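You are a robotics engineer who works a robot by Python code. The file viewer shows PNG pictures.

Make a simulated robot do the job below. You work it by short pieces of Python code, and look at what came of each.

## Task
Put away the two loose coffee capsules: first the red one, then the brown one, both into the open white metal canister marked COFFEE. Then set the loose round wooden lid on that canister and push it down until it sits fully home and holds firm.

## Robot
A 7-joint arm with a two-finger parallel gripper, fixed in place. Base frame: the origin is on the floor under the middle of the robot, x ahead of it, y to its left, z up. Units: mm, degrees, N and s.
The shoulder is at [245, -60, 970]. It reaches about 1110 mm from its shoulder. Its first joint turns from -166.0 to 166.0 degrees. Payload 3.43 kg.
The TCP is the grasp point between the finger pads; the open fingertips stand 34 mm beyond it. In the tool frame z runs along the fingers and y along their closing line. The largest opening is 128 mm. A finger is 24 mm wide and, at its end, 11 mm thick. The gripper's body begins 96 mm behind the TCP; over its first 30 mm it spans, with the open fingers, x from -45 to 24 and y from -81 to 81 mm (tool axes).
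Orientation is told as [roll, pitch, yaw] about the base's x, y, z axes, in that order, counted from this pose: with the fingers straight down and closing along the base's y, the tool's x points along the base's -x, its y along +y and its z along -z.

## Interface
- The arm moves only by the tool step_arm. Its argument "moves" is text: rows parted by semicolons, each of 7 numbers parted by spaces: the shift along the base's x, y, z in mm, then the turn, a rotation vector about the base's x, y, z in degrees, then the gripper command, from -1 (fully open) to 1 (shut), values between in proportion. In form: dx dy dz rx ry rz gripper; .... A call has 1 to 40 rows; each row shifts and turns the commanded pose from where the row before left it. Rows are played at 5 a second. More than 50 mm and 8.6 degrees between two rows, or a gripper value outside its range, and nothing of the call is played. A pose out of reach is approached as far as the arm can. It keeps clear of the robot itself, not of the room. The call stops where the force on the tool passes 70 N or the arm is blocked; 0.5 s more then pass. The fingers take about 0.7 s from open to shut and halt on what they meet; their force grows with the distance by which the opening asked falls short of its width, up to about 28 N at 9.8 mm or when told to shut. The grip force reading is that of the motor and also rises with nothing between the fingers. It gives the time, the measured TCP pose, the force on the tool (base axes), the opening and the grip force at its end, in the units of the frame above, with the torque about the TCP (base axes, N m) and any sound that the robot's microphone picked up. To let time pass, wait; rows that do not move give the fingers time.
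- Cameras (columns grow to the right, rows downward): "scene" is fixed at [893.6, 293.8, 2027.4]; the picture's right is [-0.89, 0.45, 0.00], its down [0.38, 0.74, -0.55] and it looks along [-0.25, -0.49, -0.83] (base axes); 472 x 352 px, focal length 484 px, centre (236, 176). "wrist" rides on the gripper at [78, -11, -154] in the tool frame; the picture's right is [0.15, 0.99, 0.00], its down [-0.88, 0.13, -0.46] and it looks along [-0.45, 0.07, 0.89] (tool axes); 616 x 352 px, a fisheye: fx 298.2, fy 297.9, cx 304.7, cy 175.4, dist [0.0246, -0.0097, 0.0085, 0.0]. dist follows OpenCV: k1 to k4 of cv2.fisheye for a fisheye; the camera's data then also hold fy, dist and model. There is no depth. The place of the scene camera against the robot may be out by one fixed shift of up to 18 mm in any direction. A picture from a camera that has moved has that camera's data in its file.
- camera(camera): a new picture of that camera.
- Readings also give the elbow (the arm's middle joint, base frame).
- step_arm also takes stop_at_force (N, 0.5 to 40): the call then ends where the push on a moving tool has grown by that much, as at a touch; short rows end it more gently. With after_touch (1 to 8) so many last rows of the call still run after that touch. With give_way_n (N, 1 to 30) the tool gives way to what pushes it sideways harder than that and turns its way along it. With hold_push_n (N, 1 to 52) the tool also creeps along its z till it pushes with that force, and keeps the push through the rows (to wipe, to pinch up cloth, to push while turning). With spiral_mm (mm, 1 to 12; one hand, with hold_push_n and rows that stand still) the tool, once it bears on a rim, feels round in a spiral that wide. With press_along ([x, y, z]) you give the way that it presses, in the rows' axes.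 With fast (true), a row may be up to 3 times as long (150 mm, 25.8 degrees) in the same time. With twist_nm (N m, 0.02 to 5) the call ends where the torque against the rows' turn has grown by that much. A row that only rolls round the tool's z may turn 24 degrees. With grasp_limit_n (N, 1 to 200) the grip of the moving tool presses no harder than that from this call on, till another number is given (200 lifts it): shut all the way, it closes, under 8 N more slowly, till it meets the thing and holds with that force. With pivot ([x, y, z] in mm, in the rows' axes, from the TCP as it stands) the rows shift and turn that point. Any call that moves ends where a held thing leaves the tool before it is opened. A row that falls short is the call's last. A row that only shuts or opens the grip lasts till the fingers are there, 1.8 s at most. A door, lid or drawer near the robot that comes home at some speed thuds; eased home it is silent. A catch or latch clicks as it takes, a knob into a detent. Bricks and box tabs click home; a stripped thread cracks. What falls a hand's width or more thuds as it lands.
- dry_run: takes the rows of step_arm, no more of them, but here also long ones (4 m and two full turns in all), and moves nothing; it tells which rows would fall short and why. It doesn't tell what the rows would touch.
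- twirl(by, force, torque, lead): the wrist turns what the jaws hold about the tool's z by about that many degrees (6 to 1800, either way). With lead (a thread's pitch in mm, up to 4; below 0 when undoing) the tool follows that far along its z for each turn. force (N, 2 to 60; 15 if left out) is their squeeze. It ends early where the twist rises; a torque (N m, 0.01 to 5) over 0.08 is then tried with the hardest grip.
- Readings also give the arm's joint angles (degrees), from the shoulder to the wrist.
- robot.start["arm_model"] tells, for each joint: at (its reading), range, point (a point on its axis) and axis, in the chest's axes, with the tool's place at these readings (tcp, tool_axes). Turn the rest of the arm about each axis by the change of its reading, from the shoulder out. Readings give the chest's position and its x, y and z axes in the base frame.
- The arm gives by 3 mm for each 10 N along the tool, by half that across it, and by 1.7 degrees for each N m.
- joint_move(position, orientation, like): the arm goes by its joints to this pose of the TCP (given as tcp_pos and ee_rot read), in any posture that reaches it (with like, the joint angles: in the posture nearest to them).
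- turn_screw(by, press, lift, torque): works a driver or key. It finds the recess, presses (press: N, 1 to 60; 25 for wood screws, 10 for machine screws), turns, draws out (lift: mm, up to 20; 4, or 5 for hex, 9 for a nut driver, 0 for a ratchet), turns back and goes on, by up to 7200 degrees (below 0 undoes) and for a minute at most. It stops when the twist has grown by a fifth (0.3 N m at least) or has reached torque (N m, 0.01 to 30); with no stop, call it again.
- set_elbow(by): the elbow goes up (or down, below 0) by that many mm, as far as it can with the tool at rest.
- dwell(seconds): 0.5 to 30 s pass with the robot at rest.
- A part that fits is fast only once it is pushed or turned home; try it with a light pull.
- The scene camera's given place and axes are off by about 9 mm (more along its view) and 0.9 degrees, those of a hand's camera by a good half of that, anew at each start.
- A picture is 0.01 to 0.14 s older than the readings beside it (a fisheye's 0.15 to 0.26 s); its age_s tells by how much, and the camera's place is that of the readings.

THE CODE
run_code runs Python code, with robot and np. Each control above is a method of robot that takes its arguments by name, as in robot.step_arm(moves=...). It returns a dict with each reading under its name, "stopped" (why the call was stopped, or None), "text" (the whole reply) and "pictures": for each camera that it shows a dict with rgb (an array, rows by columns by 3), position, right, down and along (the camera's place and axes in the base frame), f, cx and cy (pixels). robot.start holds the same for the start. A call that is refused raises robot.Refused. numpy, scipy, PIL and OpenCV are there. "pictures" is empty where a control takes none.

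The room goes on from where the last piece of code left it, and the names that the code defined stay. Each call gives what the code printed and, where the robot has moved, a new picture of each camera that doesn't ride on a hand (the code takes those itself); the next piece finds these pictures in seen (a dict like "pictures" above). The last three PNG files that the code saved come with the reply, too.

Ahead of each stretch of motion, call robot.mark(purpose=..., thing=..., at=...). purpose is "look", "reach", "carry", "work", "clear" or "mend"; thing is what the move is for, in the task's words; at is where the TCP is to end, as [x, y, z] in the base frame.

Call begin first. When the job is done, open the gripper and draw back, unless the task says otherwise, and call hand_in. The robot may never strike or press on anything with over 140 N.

Request:
begin()

```text
The code runs in /workdir/runs/start0.
t: 0.0
tcp_pos: [554.2, -29.8, 1260.6]
ee_rot: [0.0, 0.0, -0.1]
force: [0.8, 0.0, -0.6]
ft_torque: [0.01, 0.0, 0.02]
width: 127.7
grip_force: 0.1
joint angles: [-3.2, -18.1, 2.9, 99.1, 5.7, 98.3, 0.4]
elbow: [145.3, -63.0, 1414.4]
chest position: [258.4, 0.7, 965.9]
chest axes: [[0.9999, -0.0005, -0.0136], [0.0005, 1.0, 0.0], [0.0136, 0.0, 0.9999]]
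at 0 s; pictures: scene
```

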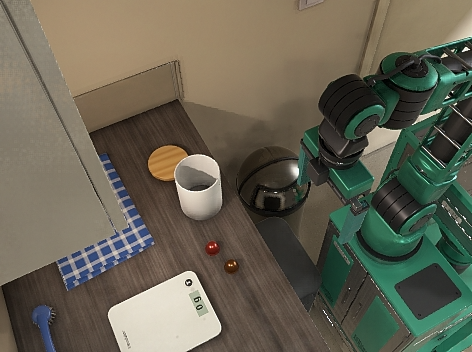

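```python
from PIL import Image
import cv2
print(robot.start.keys())
for k,v in robot.start.items():
    if k not in('pictures','text'): print(k,v)
p=robot.start['pictures']['scene']
print({k:v for k,v in p.items() if k!='rgb'})
Image.fromarray(p['rgb']).resize((1416,1056),Image.LANCZOS).save('s0.png')
w=robot.camera(camera='wrist')
print(w['text'])
pw=w['pictures']['wrist']
print({k:v for k,v in pw.items() if k!='rgb'})
Image.fromarray(pw['rgb']).resize((1232,704),Image.LANCZOS).save('w0.png')
```

```text
dict_keys(['stopped', 'text', 't', 'tcp_pos', 'ee_rot', 'force', 'ft_torque', 'width', 'grip_force', 'joint angles', 'elbow', 'chest position', 'chest axes', 'pictures', 'arm_model'])
stopped None
t 0.0
tcp_pos [554.2, -29.8, 1260.6]
ee_rot [0.0, 0.0, -0.1]
force [0.8, 0.0, -0.6]
ft_torque [0.01, 0.0, 0.02]
width 127.7
grip_force 0.1
joint angles [-3.2, -18.1, 2.9, 99.1, 5.7, 98.3, 0.4]
elbow [145.3, -63.0, 1414.4]
chest position [258.4, 0.7, 965.9]
chest axes [[0.9999, -0.0005, -0.0136], [0.0005, 1.0, 0.0], [0.0136, 0.0, 0.9999]]
arm_model {'at': [-3.2, -18.06, 2.92, 99.08, 5.69, 98.28, 0.39], 'range': [[-164.0, 164.0], [-84.0, 118.0], [-147.0, 147.0], [2.0, 147.0], [-84.0, 84.0], [-115.0, 115.0], [-172.0, 172.0]], 'point': [[-11.2, -60.0, -146.5], [-13.3, -60.0, 3.5], [-57.4, -62.4, 132.9], [-121.3, -63.6, 448.2], [183.2, -30.2, 542.7], [268.2, -29.6, 557.4], [270.1, -29.6, 487.4]], 'axis': [[0.0136, 0.0, -0.9999], [-0.0558, 0.9984, -0.0008], [-0.3225, -0.0173, 0.9464], [-0.1038, 0.9945, -0.0172], [0.17, 0.0007, -0.9855], [-0.0061, 1.0, -0.0004], [0.0263, -0.0002, -0.9997]], 'slides': [False, False, False, False, False, False, False], 'tcp': [274.8, -29.7, 306.5], 'tool_axes': [[-0.9997, 0.0006, -0.0263], [0.0006, 1.0, -0.0002], [0.0263, -0.0002, -0.9997]]}
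{'position': array([ 893.6,  293.8, 2027.4]), 'right': array([-0.8929,  0.4502,  0.    ]), 'down': array([ 0.3755,  0.7446, -0.5518]), 'along': array([-0.2485, -0.4927, -0.834 ]), 'f': 483.6, 'cx': 236.0, 'cy': 176.0, 'age_s': 0.036}
taken
{'position': array([ 478.2,  -41.3, 1416.4]), 'right': array([-1.453e-01,  9.894e-01,  7.000e-04]), 'down': array([0.881 , 0.1291, 0.4552]), 'along': array([ 0.4503,  0.0667, -0.8904]), 'f': 298.2, 'cx': 304.7, 'cy': 175.4, 'fy': 297.9, 'dist': array([ 0.0246, -0.0097,  0.0085,  0.    ]), 'model': 'fisheye', 'age_s': 0.242}
at 0 s; pictures: s0.png, w0.png
```

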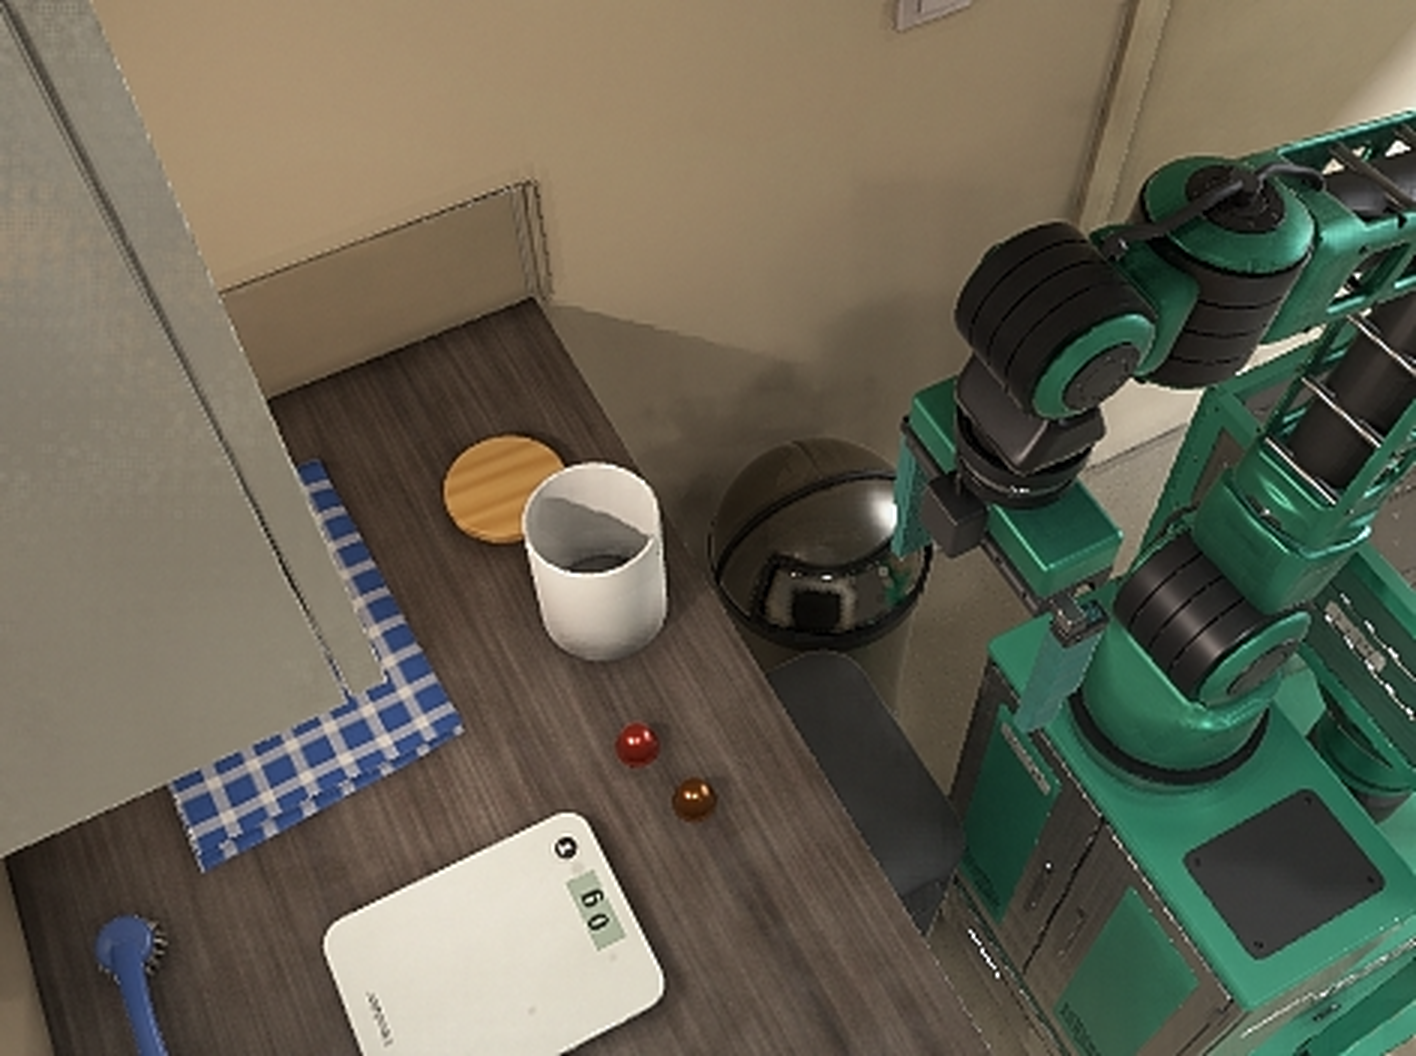

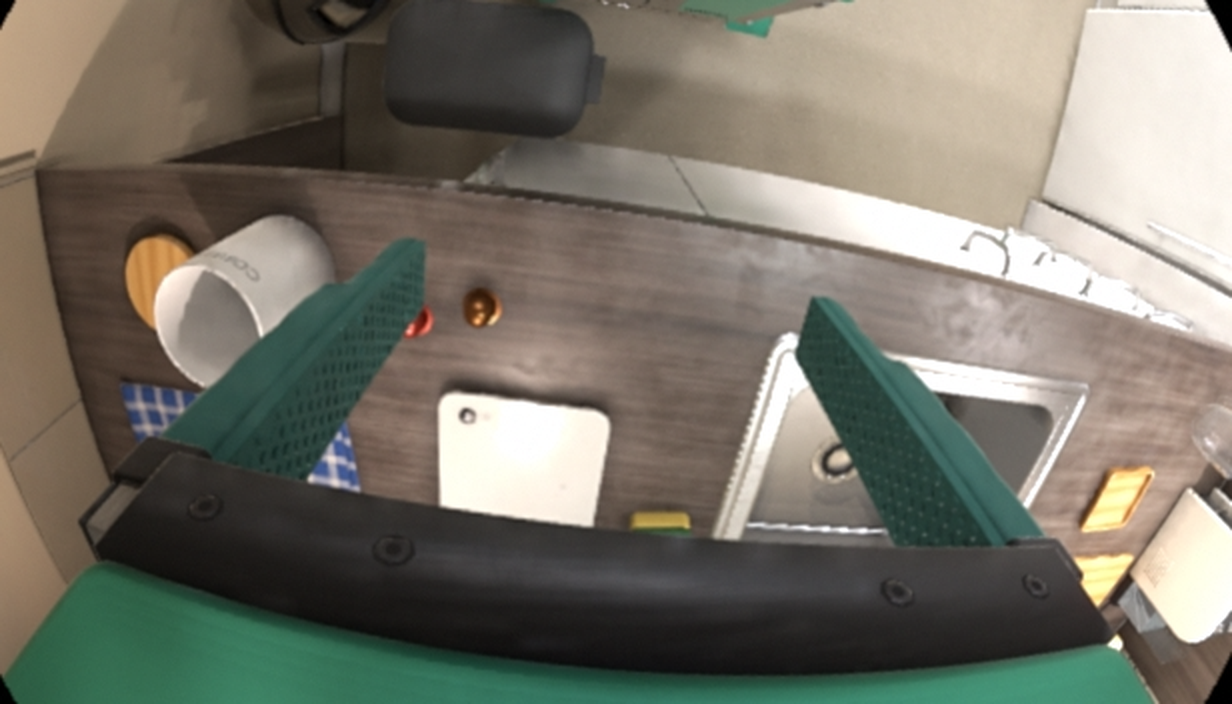

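```python
def ray(p,u,v):
    if p.get('model')=='fisheye':
        K=np.array([[p['f'],0,p['cx']],[0,p['fy'],p['cy']],[0,0,1.]])
        x=(u-p['cx'])/p['f']; y=(v-p['cy'])/p['fy']
        td=np.hypot(x,y); th=td; k=p['dist']
        for _ in range(30):
            th=td/(1+k[0]*th**2+k[1]*th**4+k[2]*th**6+k[3]*th**8)
        s=np.sin(th)/max(td,1e-9)
        d=np.array([x*s,y*s,np.cos(th)])
    else:
        d=np.array([(u-p['cx'])/p['f'],(v-p['cy'])/p['f'],1.])
    D=d[0]*np.array(p['right'])+d[1]*np.array(p['down'])+d[2]*np.array(p['along'])
    return np.array(p['position'],float),D/np.linalg.norm(D)
def proj(p,P):
    P=np.atleast_2d(P).astype(float)-np.array(p['position'])
    x=P@np.array(p['right']);y=P@np.array(p['down']);z=P@np.array(p['along'])
    if p.get('model')=='fisheye':
        r=np.hypot(x,y); th=np.arctan2(r,z);k=p['dist']
        td=th*(1+k[0]*th**2+k[1]*th**4+k[2]*th**6+k[3]*th**8)
        return np.stack([p['cx']+p['f']*td*x/np.maximum(r,1e-9),p['cy']+p['fy']*td*y/np.maximum(r,1e-9)],1)
    return np.stack([p['cx']+p['f']*x/z,p['cy']+p['f']*y/z],1)
def onz(p,u,v,z):
    o,d=ray(p,u,v); return o+d*(z-o[2])/d[2]
def tri(obs):
    A=np.zeros((3,3));b=np.zeros(3)
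    R=[ray(*o) for o in obs]
    for o,d in R:
        M=np.eye(3)-np.outer(d,d);A+=M;b+=M@o
    X=np.linalg.solve(A,b)
    return X,[np.linalg.norm(np.cross(X-o,d)) for o,d in R]
def crop(p,x0,y0,x1,y1,s,name,pts=None):
    im=Image.fromarray(p['rgb']).crop((x0,y0,x1,y1)).resize(((x1-x0)*s,(y1-y0)*s),Image.BICUBIC)
    a=np.array(im).copy()
    if pts is not None:
        for q in pts:
            cv2.circle(a,(int(round((q[0]-x0+.5)*s)),int(round((q[1]-y0+.5)*s))),1,(0,255,0),-1)
    Image.fromarray(a).save(name)
S0=robot.start['pictures']['scene'];W0=pw
crop(S0,135,135,255,285,8,'a.png')
crop(W0,50,95,270,205,6,'b.png')
print(tri([(S0,231.3,266.2),(W0,240.5,153.5)]))
print(tri([(S0,212,248),(W0,208,160)]))
print(tri([(S0,188.2,282.3),(W0,233.5,207.5)]))
print(tri([(S0,177.5,99),(W0,19,85)]))
```

```text
(array([ 695.44572474, -124.41615215,  933.7762498 ]), [np.float64(0.11052852484698475), np.float64(0.11052852484692957)])
(array([ 716.5713622, -186.2327958,  935.1230453]), [np.float64(1.7299065819912953), np.float64(1.7299065819913462)])
(array([ 805.6114641 , -130.78224822,  943.6594103 ]), [np.float64(0.794400843610215), np.float64(0.794400843610266)])
(array([ 596.43635436, -698.36972736,  909.14334585]), [np.float64(4.696143634558565), np.float64(4.696143634558467)])
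at 0 s; pictures: a.png, b.png
```

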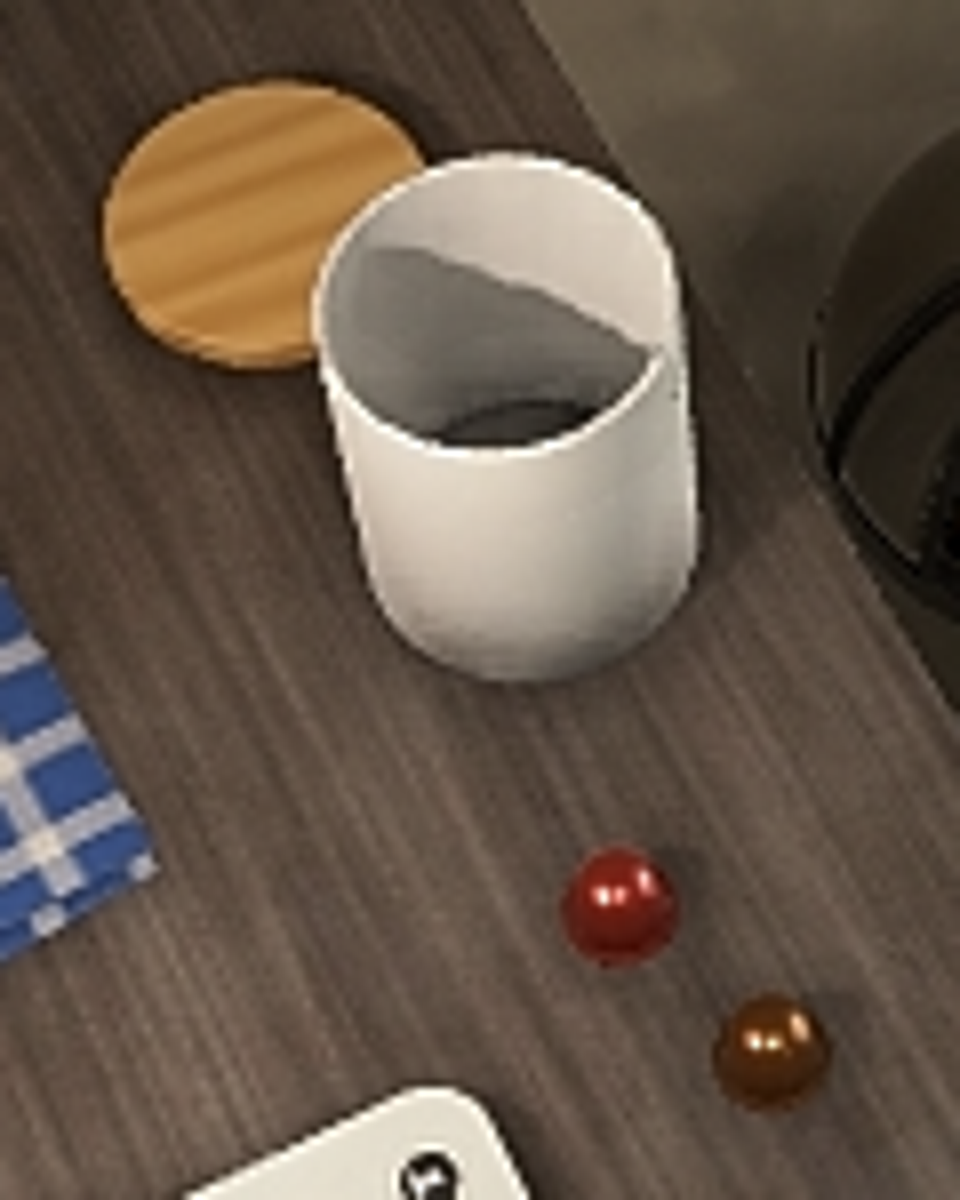

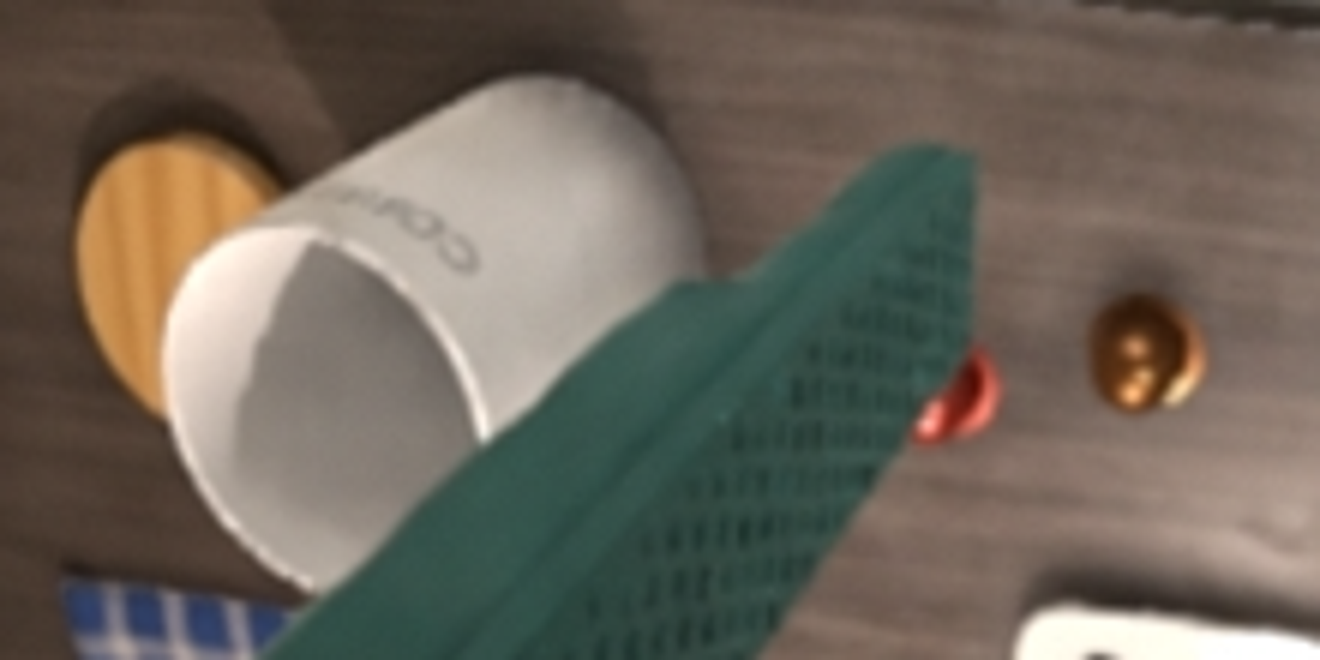

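```python
from scipy.optimize import least_squares
def cp(pts,x0,y0,s): return np.array([[x0+a/s-.5,y0+b/s-.5] for a,b in pts])
def fitcirc(obs,x0,fixz=None):
    def res(x):
        z=x[2] if fixz is None else fixz
        r=[]
        for p,pts in obs:
            for u,v in pts:
                P=onz(p,u,v,z); r.append(np.hypot(P[0]-x[0],P[1]-x[1])-x[3])
        return r
    s=least_squares(res,x0); return s.x.round(1),np.round(s.fun,1)
rs=cp([(313,305),(500,152),(681,300),(495,461),(365,210),(640,205),(360,412),(630,408)],135,135,8)
rw=cp([(162,365),(290,224),(488,440),(226,533),(310,594),(198,260),(403,272)],50,95,6)
print('rim',fitcirc([(S0,rs),(W0,rw)],[680,-330,1070,55]))
ls=cp([(103,225),(270,80),(160,118),(380,112),(420,160),(140,310),(250,352)],135,135,8)
lw=cp([(77,260),(100,175),(165,140),(100,350),(160,415),(240,180)],50,95,6)
print('lid',fitcirc([(S0,ls),(W0,lw)],[700,-480,940,55]))
bs=cp([(530,683),(400,630),(680,600),(450,665),(620,660)],135,135,8)
bw=cp([(545,75),(620,105),(680,175),(703,250)],50,95,6)
print('base',fitcirc([(S0,bs),(W0,bw)],[680,-330,920,55]))
for z in (910,920,930):
    print(z,[onz(S0,u,v,z).round() for u,v in [(177.5,99),(255,222),(328,350),(90,133),(154,243),(68,289)]])
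    print(z,[onz(W0,u,v,z).round() for u,v in [(19,85),(233,92),(400,117)]])
# cabinet
for z in (1400,1450,1500): print(z,onz(S0,128,227,z).round(),onz(S0,1,285,z).round())
```

```text
rim (array([ 685.6, -327.5, 1060.1,   55. ]), array([ 1.2,  3.3, -0.4, -1.3,  1.1,  1.3, -1. , -1.5, -3.4, -0.7,  1.2,
        0. ,  0.3, -3. ,  2.7]))
lid (array([ 714.8, -478.8,  935.7,   56. ]), array([ 0.2,  2.8,  2.5,  1.6,  0.8, -0.1,  0.2, -3.2, -3.2, -0.1, -0.4,
       -0.8, -0.4]))
base (array([ 684. , -324.7,  926.1,   53.9]), array([-0.4,  0.4, -0.4, -0.5, -0.1,  0. , -0.1,  0.2,  0.9]))
910 [array([ 594., -703.,  910.]), array([ 581., -216.,  910.]), array([587., 143., 910.]), array([ 876., -695.,  910.]), array([ 838., -278.,  910.]), array([1067., -258.,  910.])]
910 [array([ 598., -691.,  910.]), array([ 592., -150.,  910.]), array([592., 150., 910.])]
920 [array([ 596., -694.,  920.]), array([ 584., -211.,  920.]), array([590., 145., 920.]), array([ 876., -686.,  920.]), array([ 839., -273.,  920.]), array([1065., -253.,  920.])]
920 [array([ 595., -678.,  920.]), array([ 589., -148.,  920.]), array([590., 146., 920.])]
930 [array([ 599., -685.,  930.]), array([ 587., -207.,  930.]), array([593., 146., 930.]), array([ 876., -678.,  930.]), array([ 839., -268.,  930.]), array([1064., -248.,  930.])]
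930 [array([ 593., -665.,  930.]), array([ 587., -146.,  930.]), array([588., 142., 930.])]
1400 [ 887.  -68. 1400.] [1070.  -62. 1400.]
1450 [ 887.  -39. 1450.] [1056.  -34. 1450.]
1500 [ 888.  -10. 1500.] [1042.   -5. 1500.]
at 0 s; pictures: none, as the robot has not moved
```

```python
from scipy.spatial.transform import Rotation as Rot
from scipy.interpolate import CubicSpline, PchipInterpolator
state={'pos':np.array(robot.start['tcp_pos'],float),'rot':np.array(robot.start['ee_rot'],float),'w':128.}
PICS=[]
def upd(r):
    state['pos']=np.array(r['tcp_pos'],float);state['rot']=np.array(r['ee_rot'],float);state['r']=r
    print({k:r.get(k) for k in('t','tcp_pos','ee_rot','force','ft_torque','width','grip_force','stopped','joint angles')})
    return r
def G(w): return float(np.clip(1-2*w/128.,-1,1))
def rows_path(wps,rot=None,w=None,vmax=40.,rmax=7.5,n=None,wspan=(0,1),ease=True):
    P=np.array([state['pos']]+[np.array(q,float) for q in wps])
    s=np.r_[0,np.cumsum(np.maximum(np.linalg.norm(np.diff(P,axis=0),axis=1),1e-6))]
    f=PchipInterpolator(s,P) if len(P)>2 else (lambda t: P[0]+np.outer(t/s[-1],P[1]-P[0]))
    R0=Rot.from_euler('xyz',state['rot'],degrees=True)
    R1=R0 if rot is None else Rot.from_euler('xyz',rot,degrees=True)
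    rv=(R1*R0.inv()).as_rotvec(degrees=True)
    w0=state['w']; w1=w0 if w is None else w
    N=n or 2
    while True:
        t=np.linspace(0,1,N+1)
        u=(0.5*t+0.5*(3*t**2-2*t**3)) if ease else t
        X=f(u*s[-1]); d=np.diff(X,axis=0); dr=np.outer(np.diff(u),rv)
        if np.linalg.norm(d,axis=1).max()<=vmax and np.linalg.norm(dr,axis=1).max()<=rmax: break
        N+=1
    a=np.clip((u[1:]-wspan[0])/(wspan[1]-wspan[0]),0,1)
    g=[G(w0+(w1-w0)*k) for k in a]
    return [list(d[i])+list(dr[i])+[g[i]] for i in range(N)],w1
def txt(rows): return '; '.join(' '.join('%.3f'%x for x in r) for r in rows)
def go(wps,rot=None,w=None,kw={},**k):
    rows,w1=rows_path(wps,rot,w,**k)
    r=robot.step_arm(moves=txt(rows),**kw); state['w']=w1
    print(len(rows),'rows'); return upd(r)
def snap(name=None,s=2):
    r=robot.camera(camera='wrist'); p=r['pictures']['wrist']
    p['tcp']=state['pos'].copy();p['rot']=state['rot'].copy();p['width']=state['r']['width']
    PICS.append(p)
    if name: Image.fromarray(p['rgb']).resize((616*s,352*s),Image.BICUBIC).save(name)
    return p
W0['tcp']=state['pos'].copy();W0['rot']=state['rot'].copy();W0['width']=127.7;PICS.append(W0)
rows,_=rows_path([[714,-184,1150]],[0,0,-80],66)
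print(robot.dry_run(moves=txt(rows))['text'])
for tgt in ([716,-186,958],[685,-326,985],[715,-479,958]):
    d=np.array(tgt)-state['pos']
    print(robot.dry_run(moves=txt([list(d)+[0,0,-80,0]]))['text'])
```

```text
every row is in reach
every row is in reach
every row is in reach
every row is in reach
at 0 s; pictures: scene
```

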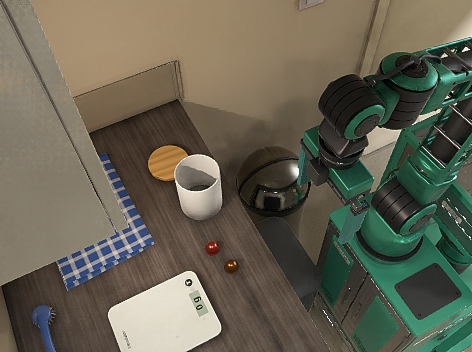

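```python
robot.mark(purpose='reach',thing='red coffee capsule',at=[716,-186,958])
go([[712,-182,1130]],[0,0,-80],66)
W1=snap('w1.png')
print({k:v for k,v in W1.items() if k!='rgb'})
```

```text
14 rows
{'t': 3.8, 'tcp_pos': [711.6, -181.4, 1132.9], 'ee_rot': [-0.2, -0.1, -80.1], 'force': [-0.4, 0.0, 0.8], 'ft_torque': [0.01, 0.01, 0.01], 'width': 66.0, 'grip_force': 0.1, 'stopped': None, 'joint angles': [-7.9, 2.5, -25.1, 97.8, -6.3, 79.2, 69.2]}
{'position': array([ 687.7, -107.8, 1286.8]), 'right': array([ 0.9493,  0.3144, -0.0033]), 'down': array([ 0.281 , -0.8437,  0.4573]), 'along': array([ 0.1409, -0.4351, -0.8893]), 'f': 298.2, 'cx': 304.7, 'cy': 175.4, 'fy': 297.9, 'dist': array([ 0.0246, -0.0097,  0.0085,  0.    ]), 'model': 'fisheye', 'age_s': 0.239, 'tcp': array([ 711.6, -181.4, 1132.9]), 'rot': array([ -0.2,  -0.1, -80.1]), 'width': 66.0}
at 4 s; pictures: scene, w1.png
```

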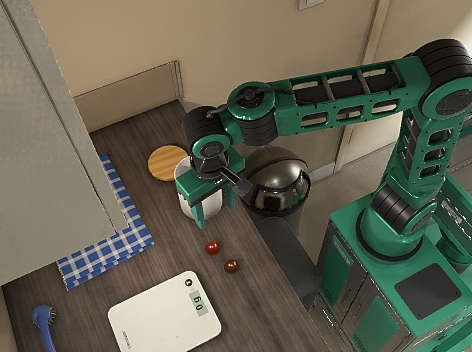

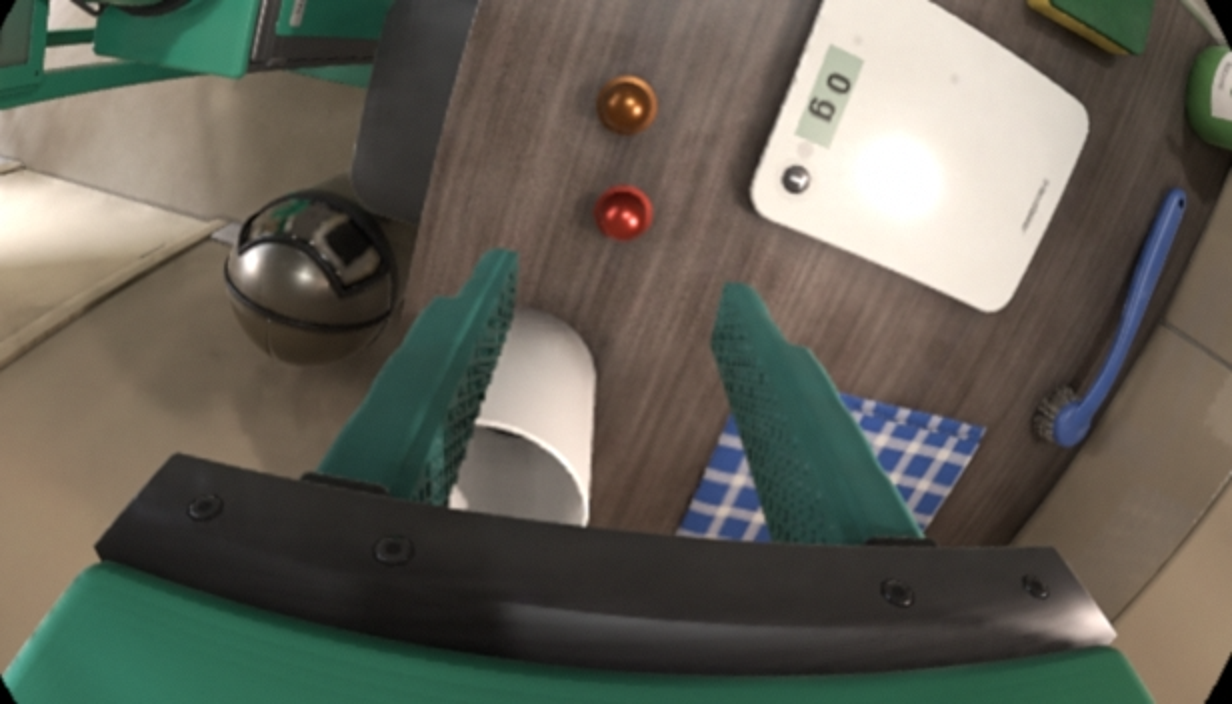

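```python
def Rtool(rot): return Rot.from_euler('xyz',rot,degrees=True).as_matrix()@np.diag([-1,1,-1.])
def tips(p,ys=(0,),xs=(-12,12),z=34):
    R=Rtool(p['rot']);w=p['width']/2
    return np.array([p['tcp']+R@np.array([x,sg*(w+y),z]) for sg in(-1,1) for x in xs for y in ys])
crop(W1,225,25,405,200,6,'a.png',proj(W1,tips(W1,(0,11))))
crop(W0,170,100,470,200,4,'b.png',proj(W0,tips(W0,(0,11))))
S1=seen['scene']
crop(S1,160,85,280,285,6,'c.png',proj(S1,tips(W1,(0,11))))
print(tri([(W1,313.3,52),(W0,240.8,153.3)]))
print(tri([(W1,313.3,52),(W0,240.8,153.3),(S0,231.3,266.2)]))
print(tri([(W1,311.3,106),(S0,212,248)]))
print(tri([(W1,397.5,89.3),(W0,233.3,207.3)]))
print(tri([(W1,397.5,89.3),(W0,233.3,207.3),(S0,188.2,282.3)]))
```

```text
(array([ 703.63656807, -127.1107349 ,  914.72010089]), [np.float64(0.16045637952044448), np.float64(0.160456379520368)])
(array([ 698.22720566, -125.32890774,  930.81155014]), [np.float64(4.823673585521632), np.float64(1.8351138002691174), np.float64(3.294391949566833)])
(array([ 719.43529208, -184.51168592,  946.05669791]), [np.float64(1.466778001562189), np.float64(1.4667780015621794)])
(array([ 814.32603487, -133.63729881,  931.42819462]), [np.float64(0.7222554146938368), np.float64(0.7222554146939048)])
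(array([ 807.05700724, -131.37630501,  943.7869438 ]), [np.float64(3.00245610078637), np.float64(1.45903010314861), np.float64(2.135185114308103)])
at 4 s; pictures: a.png, b.png, c.png
```

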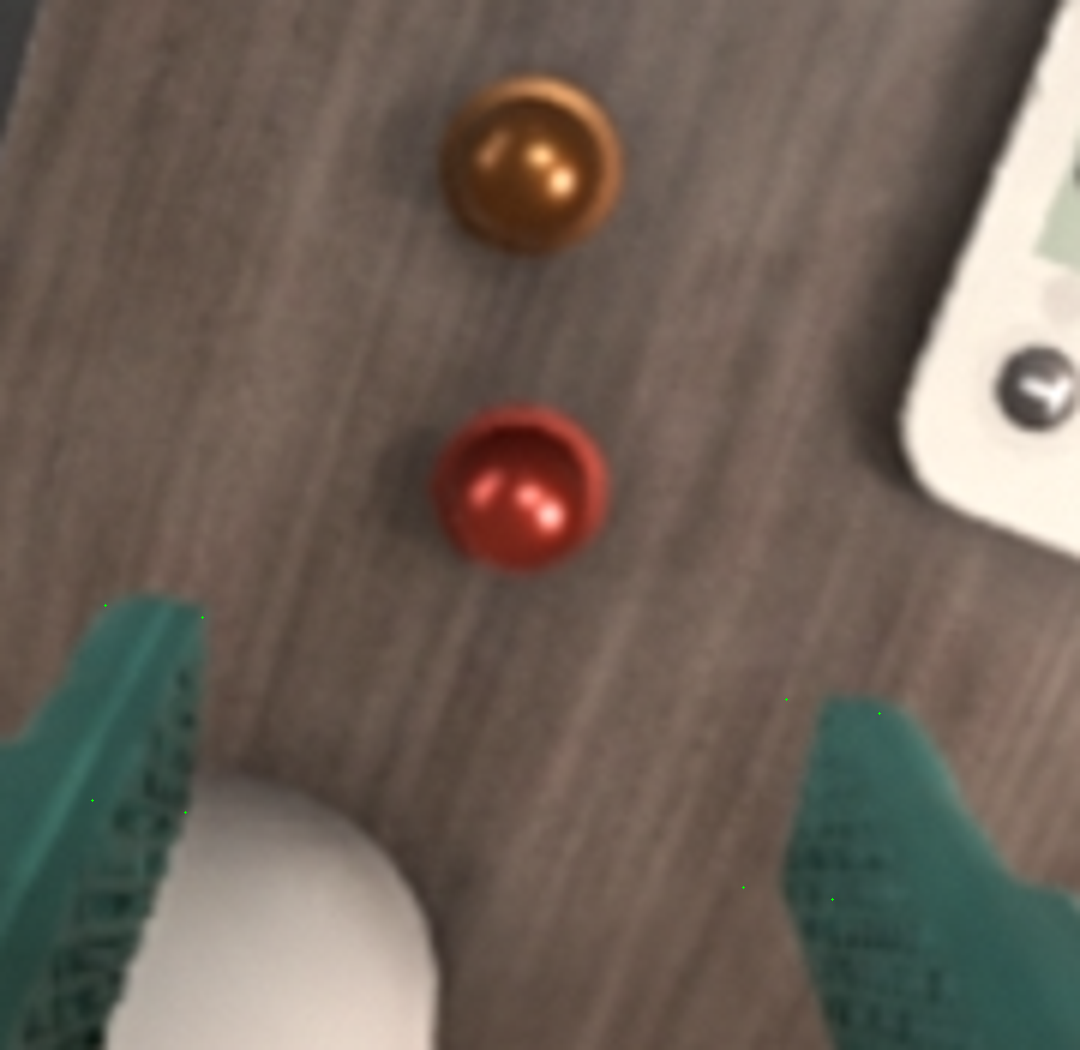

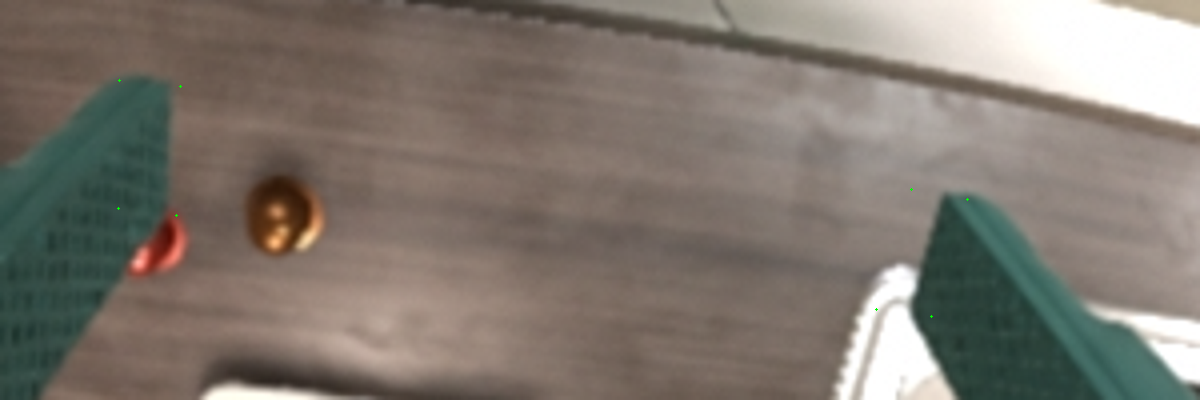

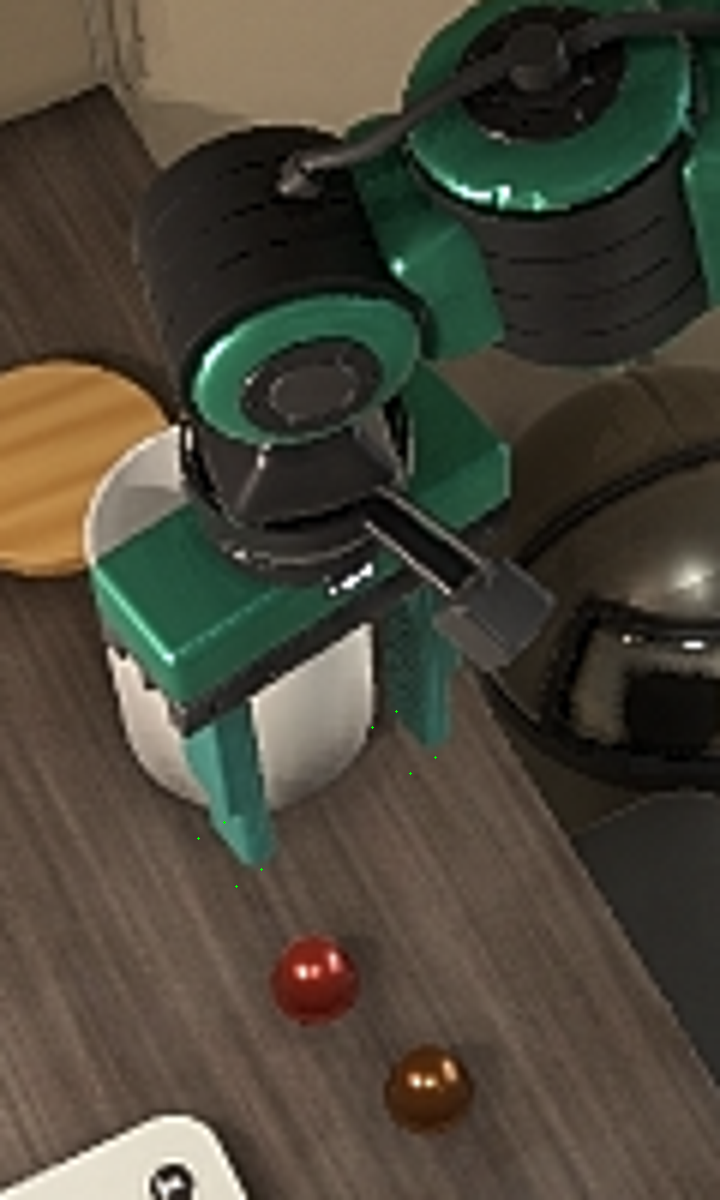

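```python
red=onz(W1,311.3,106,916); brown=onz(W1,313.3,52,916); print(red,brown)
go([[red[0],red[1],1005]],[0,0,-80],60)
W2=snap('w2.png')
crop(W2,225,25,405,200,6,'a.png',proj(W2,tips(W2,(0,11))))
```

```text
[ 723.25814147 -192.56070722  916.        ] [ 703.62670738 -126.89073905  916.        ]
4 rows
{'t': 5.1, 'tcp_pos': [723.4, -193.4, 1004.8], 'ee_rot': [0.3, 0.2, -80.2], 'force': [-0.5, 0.3, -0.8], 'ft_torque': [0.0, 0.04, 0.0], 'width': 57.8, 'grip_force': 0.0, 'stopped': None, 'joint angles': [-4.7, 8.3, -24.7, 110.0, -8.5, 61.3, 67.8]}
at 5 s; pictures: scene, w2.png, a.png
```

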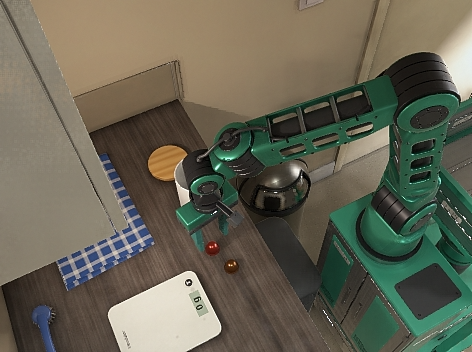

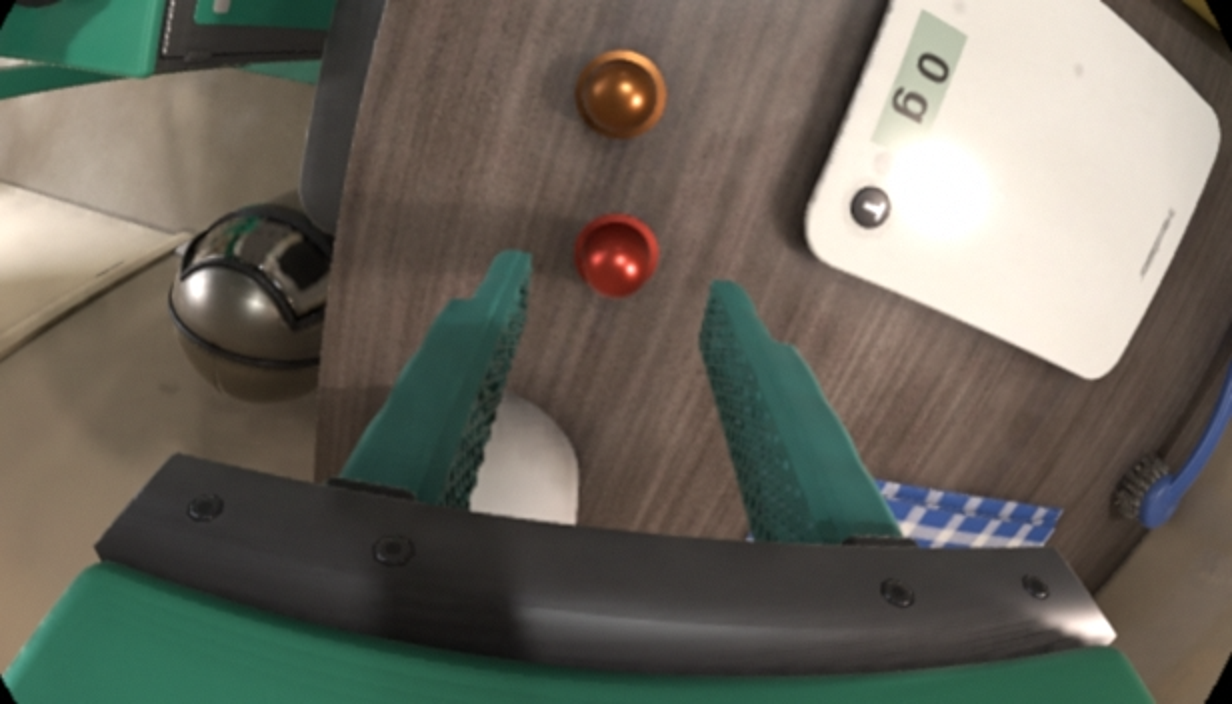

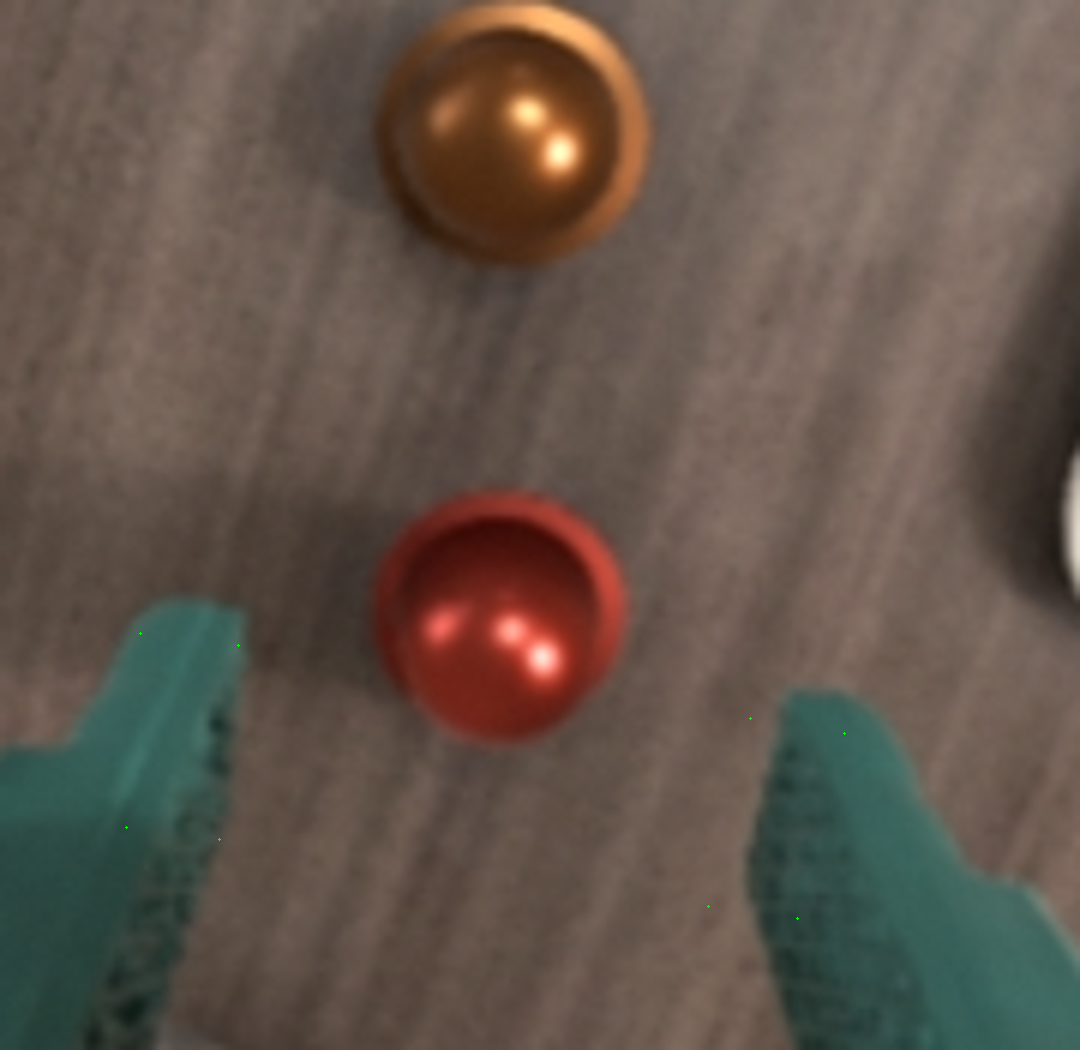

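```python
r=robot.camera(camera='wrist'); print(r.keys(), r['text'])
print({k:v for k,v in r['pictures']['wrist'].items() if k!='rgb'})
print({k:v for k,v in W2.items() if k!='rgb'})
for p in PICS:
    R=Rtool(p['rot'])
    print((R.T@(p['position']-p['tcp'])).round(2),(R.T@p['right']).round(4),(R.T@p['along']).round(4))
print(state['r']['text'])
```

```text
dict_keys(['stopped', 'text', 'taken', 'pictures']) taken
{'position': array([ 697.9, -118.4, 1157.9]), 'right': array([0.9491, 0.3151, 0.0046]), 'down': array([ 0.2789, -0.8464,  0.4537]), 'along': array([ 0.1468, -0.4293, -0.8911]), 'f': 298.2, 'cx': 304.7, 'cy': 175.4, 'fy': 297.9, 'dist': array([ 0.0246, -0.0097,  0.0085,  0.    ]), 'model': 'fisheye', 'age_s': 0.251}
{'position': array([ 697.9, -118.4, 1157.9]), 'right': array([0.9491, 0.3151, 0.0046]), 'down': array([ 0.2789, -0.8464,  0.4537]), 'along': array([ 0.1468, -0.4293, -0.8911]), 'f': 298.2, 'cx': 304.7, 'cy': 175.4, 'fy': 297.9, 'dist': array([ 0.0246, -0.0097,  0.0085,  0.    ]), 'model': 'fisheye', 'age_s': 0.251, 'tcp': array([ 723.4, -193.4, 1004.8]), 'rot': array([  0.3,   0.2, -80.2]), 'width': 57.8}
[  75.98  -11.63 -155.8 ] [ 1.470e-01  9.891e-01 -7.000e-04] [-0.4502  0.0675  0.8904]
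[  76.34  -11.43 -153.99] [ 1.465e-01  9.892e-01 -4.000e-04] [-0.4513  0.0671  0.8899]
[  78.78  -11.56 -152.89] [0.149  0.9889 0.0011] [-0.4511  0.0669  0.8899]
t: 5.1
tcp_pos: [723.4, -193.4, 1004.8]
ee_rot: [0.3, 0.2, -80.2]
force: [-0.5, 0.3, -0.8]
ft_torque: [0.0, 0.04, 0.0]
width: 57.8
grip_force: 0.0
joint angles: [-4.7, 8.3, -24.7, 110.0, -8.5, 61.3, 67.8]
elbow: [350.1, -71.3, 1416.5]
joints allow a turn about the tool's z of: [100.0, -250.0]
chest position: [258.5, 0.7, 965.8]
chest axes: [[0.9999, -0.0002, -0.0137], [0.0002, 1.0, 0.0], [0.0137, 0.0, 0.9999]]
at 5 s; pictures: none, as the robot has not moved
```

```python
from scipy.ndimage import map_coordinates, gaussian_filter
def ortho(p,x0,x1,y0,y1,z,res=0.5):
    xs=np.arange(x0,x1,res);ys=np.arange(y0,y1,res)
    X,Y=np.meshgrid(xs,ys[::-1])
    uv=proj(p,np.stack([X.ravel(),Y.ravel(),np.full(X.size,z)],1)).astype(np.float32)
    return cv2.remap(p['rgb'],uv[:,0].reshape(X.shape),uv[:,1].reshape(X.shape),cv2.INTER_CUBIC)
r1=cp([(432,490),(520,402),(609,490),(458,428),(585,428),(590,545),(450,545)],225,25,6)
r2=cp([(374,610),(500,489),(628,610),(412,523),(592,523),(600,682),(395,680)],225,25,6)
b1=cp([(440,165),(532,75),(624,165),(530,256),(467,100),(597,100),(467,230),(597,230)],225,25,6)
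b2=cp([(376,135),(515,0),(651,135),(512,268),(417,38),(611,38),(417,229),(611,229)],225,25,6)
print(fitcirc([(W1,r1),(W2,r2)],[723,-192,915,18]))
print(fitcirc([(W1,b1),(W2,b2)],[703,-127,915,18]))
print(tri([(W1,397.5,89.3),(W2,434.8,103.2)]))
ims=[ortho(p,580,980,-420,20,912,1) for p in (W0,W1,W2)]
Image.fromarray(np.hstack(ims)).save('a.png')
```

```text
(array([ 728.2, -200.5,  881.2,   20.7]), array([ 1.3,  0.5, -1.8,  1.2, -0.7, -1.1,  1.5, -1.8, -0.4,  1.4, -1.3,
        1.1,  1. , -1. ]))
(array([ 705.7, -127.6,  893.9,   19.7]), array([ 1.2, -0.2, -1.5,  0.4,  0.9, -0.9,  1.2, -0.7, -1.4,  0.1,  1.2,
       -0.3, -0.8,  1.1, -1.2,  0.8]))
(array([ 812.42578338, -131.77528466,  937.21335888]), [np.float64(0.7779401829872669), np.float64(0.7779401829871704)])
at 5 s; pictures: a.png
```

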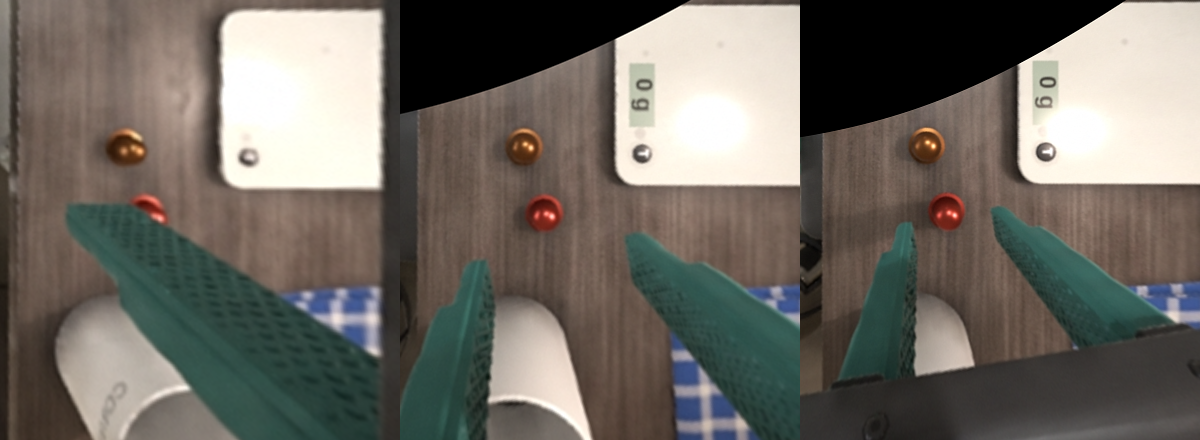

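```python
from scipy.optimize import minimize
def gray(p): return p['rgb'].astype(np.float32).mean(2)
def hp(p,s1=0.7,s2=5):
    g=np.log(gray(p)+8); return gaussian_filter(g,s1)-gaussian_filter(g,s2)
xs,ys=np.meshgrid(np.arange(612,775,1.),np.arange(-250,-100,1.))
m=(np.hypot(xs-724,ys+194)>36)&(np.hypot(xs-704,ys+127)>36)
uv=proj(W2,np.stack([xs.ravel(),ys.ravel(),np.full(xs.size,912)],1))
rgb=cv2.remap(W2['rgb'],uv[:,0].reshape(xs.shape).astype(np.float32),uv[:,1].reshape(xs.shape).astype(np.float32),cv2.INTER_LINEAR).astype(int)
gm=cv2.dilate((rgb[...,1]>rgb[...,0]+2).astype(np.uint8),np.ones((21,21)))>0
m&=~gm&(uv[:,1].reshape(xs.shape)>4)
U=uv[m.ravel()]
H1=hp(W1,0.5,4);H2=hp(W2,0.9,6)
v2=map_coordinates(H2,[U[:,1],U[:,0]],order=1)
D=np.array([ray(W2,u,v)[1] for u,v in U])
def ncc(z,dx,dy):
    P=W2['position']+D*((z-W2['position'][2])/D[:,2:3])+[dx,dy,0]
    q=proj(W1,P);v1=map_coordinates(H1,[q[:,1],q[:,0]],order=3,prefilter=False)
    return np.corrcoef(v1,v2)[0,1]
for z in range(885,940,5):
    best=max((ncc(z,dx,dy),dx,dy) for dx in np.arange(-5,5.1,.5) for dy in np.arange(-6,6.1,2))
    s=minimize(lambda a:-ncc(z,*a),best[1:],method='Nelder-Mead')
    print(z,-s.fun,s.x)
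```

```text
885 0.8073268618894455 [-1.99088508 -1.13491915]
890 0.8708560775931432 [-2.21964358 -1.26565158]
895 0.9097995821188348 [-2.43180664 -1.39986986]
900 0.9176178565195414 [-2.63504711 -1.53866602]
905 0.8911287001754746 [-2.834784   -1.68075799]
910 0.8311544522475766 [-3.03349656 -1.82556169]
915 0.741905483804304 [-3.2314805  -1.97208827]
920 0.6299117427731992 [-3.42768034 -2.12445925]
925 0.5030097746764315 [-3.61861456 -2.29369199]
930 0.3695102140055832 [-3.77814865 -2.49666994]
935 0.2599247933298502 [-1.45232687 -3.21580931]
at 5 s; pictures: none, as the robot has not moved
```

```python
Rc=np.array([np.mean([Rtool(p['rot']).T@p[k] for p in PICS],0) for k in('right','down','along')])
u_,s_,v_=np.linalg.svd(Rc);Rc=u_@v_
print(Rc)
def toolcam(pos=(77.5,-11.4,-154.),R=None):
    R=Rc if R is None else R
    q={k:W0[k] for k in('f','fy','cx','cy','dist','model')}
    q.update(position=np.array(pos,float),right=R[0],down=R[1],along=R[2]);return q
L=[cp([(170,84)],170,100,4)[0],cp([(206,608)],225,25,6)[0],cp([(246,612)],225,25,6)[0]]
Rr=[cp([(946,194)],170,100,4)[0],cp([(824,698)],225,25,6)[0],cp([(787,692)],225,25,6)[0]]
Rf=[cp([(913,305)],170,100,4)[0],cp([(782,872)],225,25,6)[0],cp([(748,868)],225,25,6)[0]]
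ws=[127.7,66,57.8]
for nm,pts,sg in(('L',L,-1),('R',Rr,1),('Rf',Rf,1)):
    print(nm,tri([(toolcam((77.5,-11.4-sg*w/2,-154)),*q) for w,q in zip(ws,pts)]))
for w,a,b in zip(ws,L,Rr):
    print(tri([(toolcam((77.5,-11.4+w/2,-154)),*a),(toolcam((77.5,-11.4-w/2,-154)),*b)]))
```

```text
[[ 1.47501143e-01  9.89061885e-01  3.58117735e-05]
 [-8.80322231e-01  1.31301045e-01 -4.55842961e-01]
 [-4.50861601e-01  6.72058318e-02  8.90060219e-01]]
L (array([17.22492178,  1.37260453, 25.27573386]), [np.float64(0.1477001899121341), np.float64(0.08761985203256765), np.float64(0.1511059666297017)])
R (array([17.77358986,  1.43346401, 23.15020219]), [np.float64(0.048862069776039366), np.float64(0.03425396227523524), np.float64(0.015198060804188103)])
Rf (array([-3.1084408 ,  1.5045536 , 23.03230359]), [np.float64(0.10248577647959956), np.float64(0.1024826037100559), np.float64(0.12901657085021084)])
(array([17.54726591,  1.76046132, 23.91682705]), [np.float64(0.018607194964936482), np.float64(0.018607194964937724)])
(array([17.76432009,  1.49548772, 23.39520832]), [np.float64(0.10356383060084545), np.float64(0.10356383060084032)])
(array([17.694254  ,  1.57682934, 23.81342907]), [np.float64(0.1515941439665774), np.float64(0.15159414396656293)])
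at 5 s; pictures: none, as the robot has not moved
```

```python
crop(W0,140,180,320,275,7,'a.png')
crop(W1,330,0,616,275,4,'b.png')
crop(W2,360,0,616,280,4,'c.png')
```

```text
at 5 s; pictures: a.png, b.png, c.png
```

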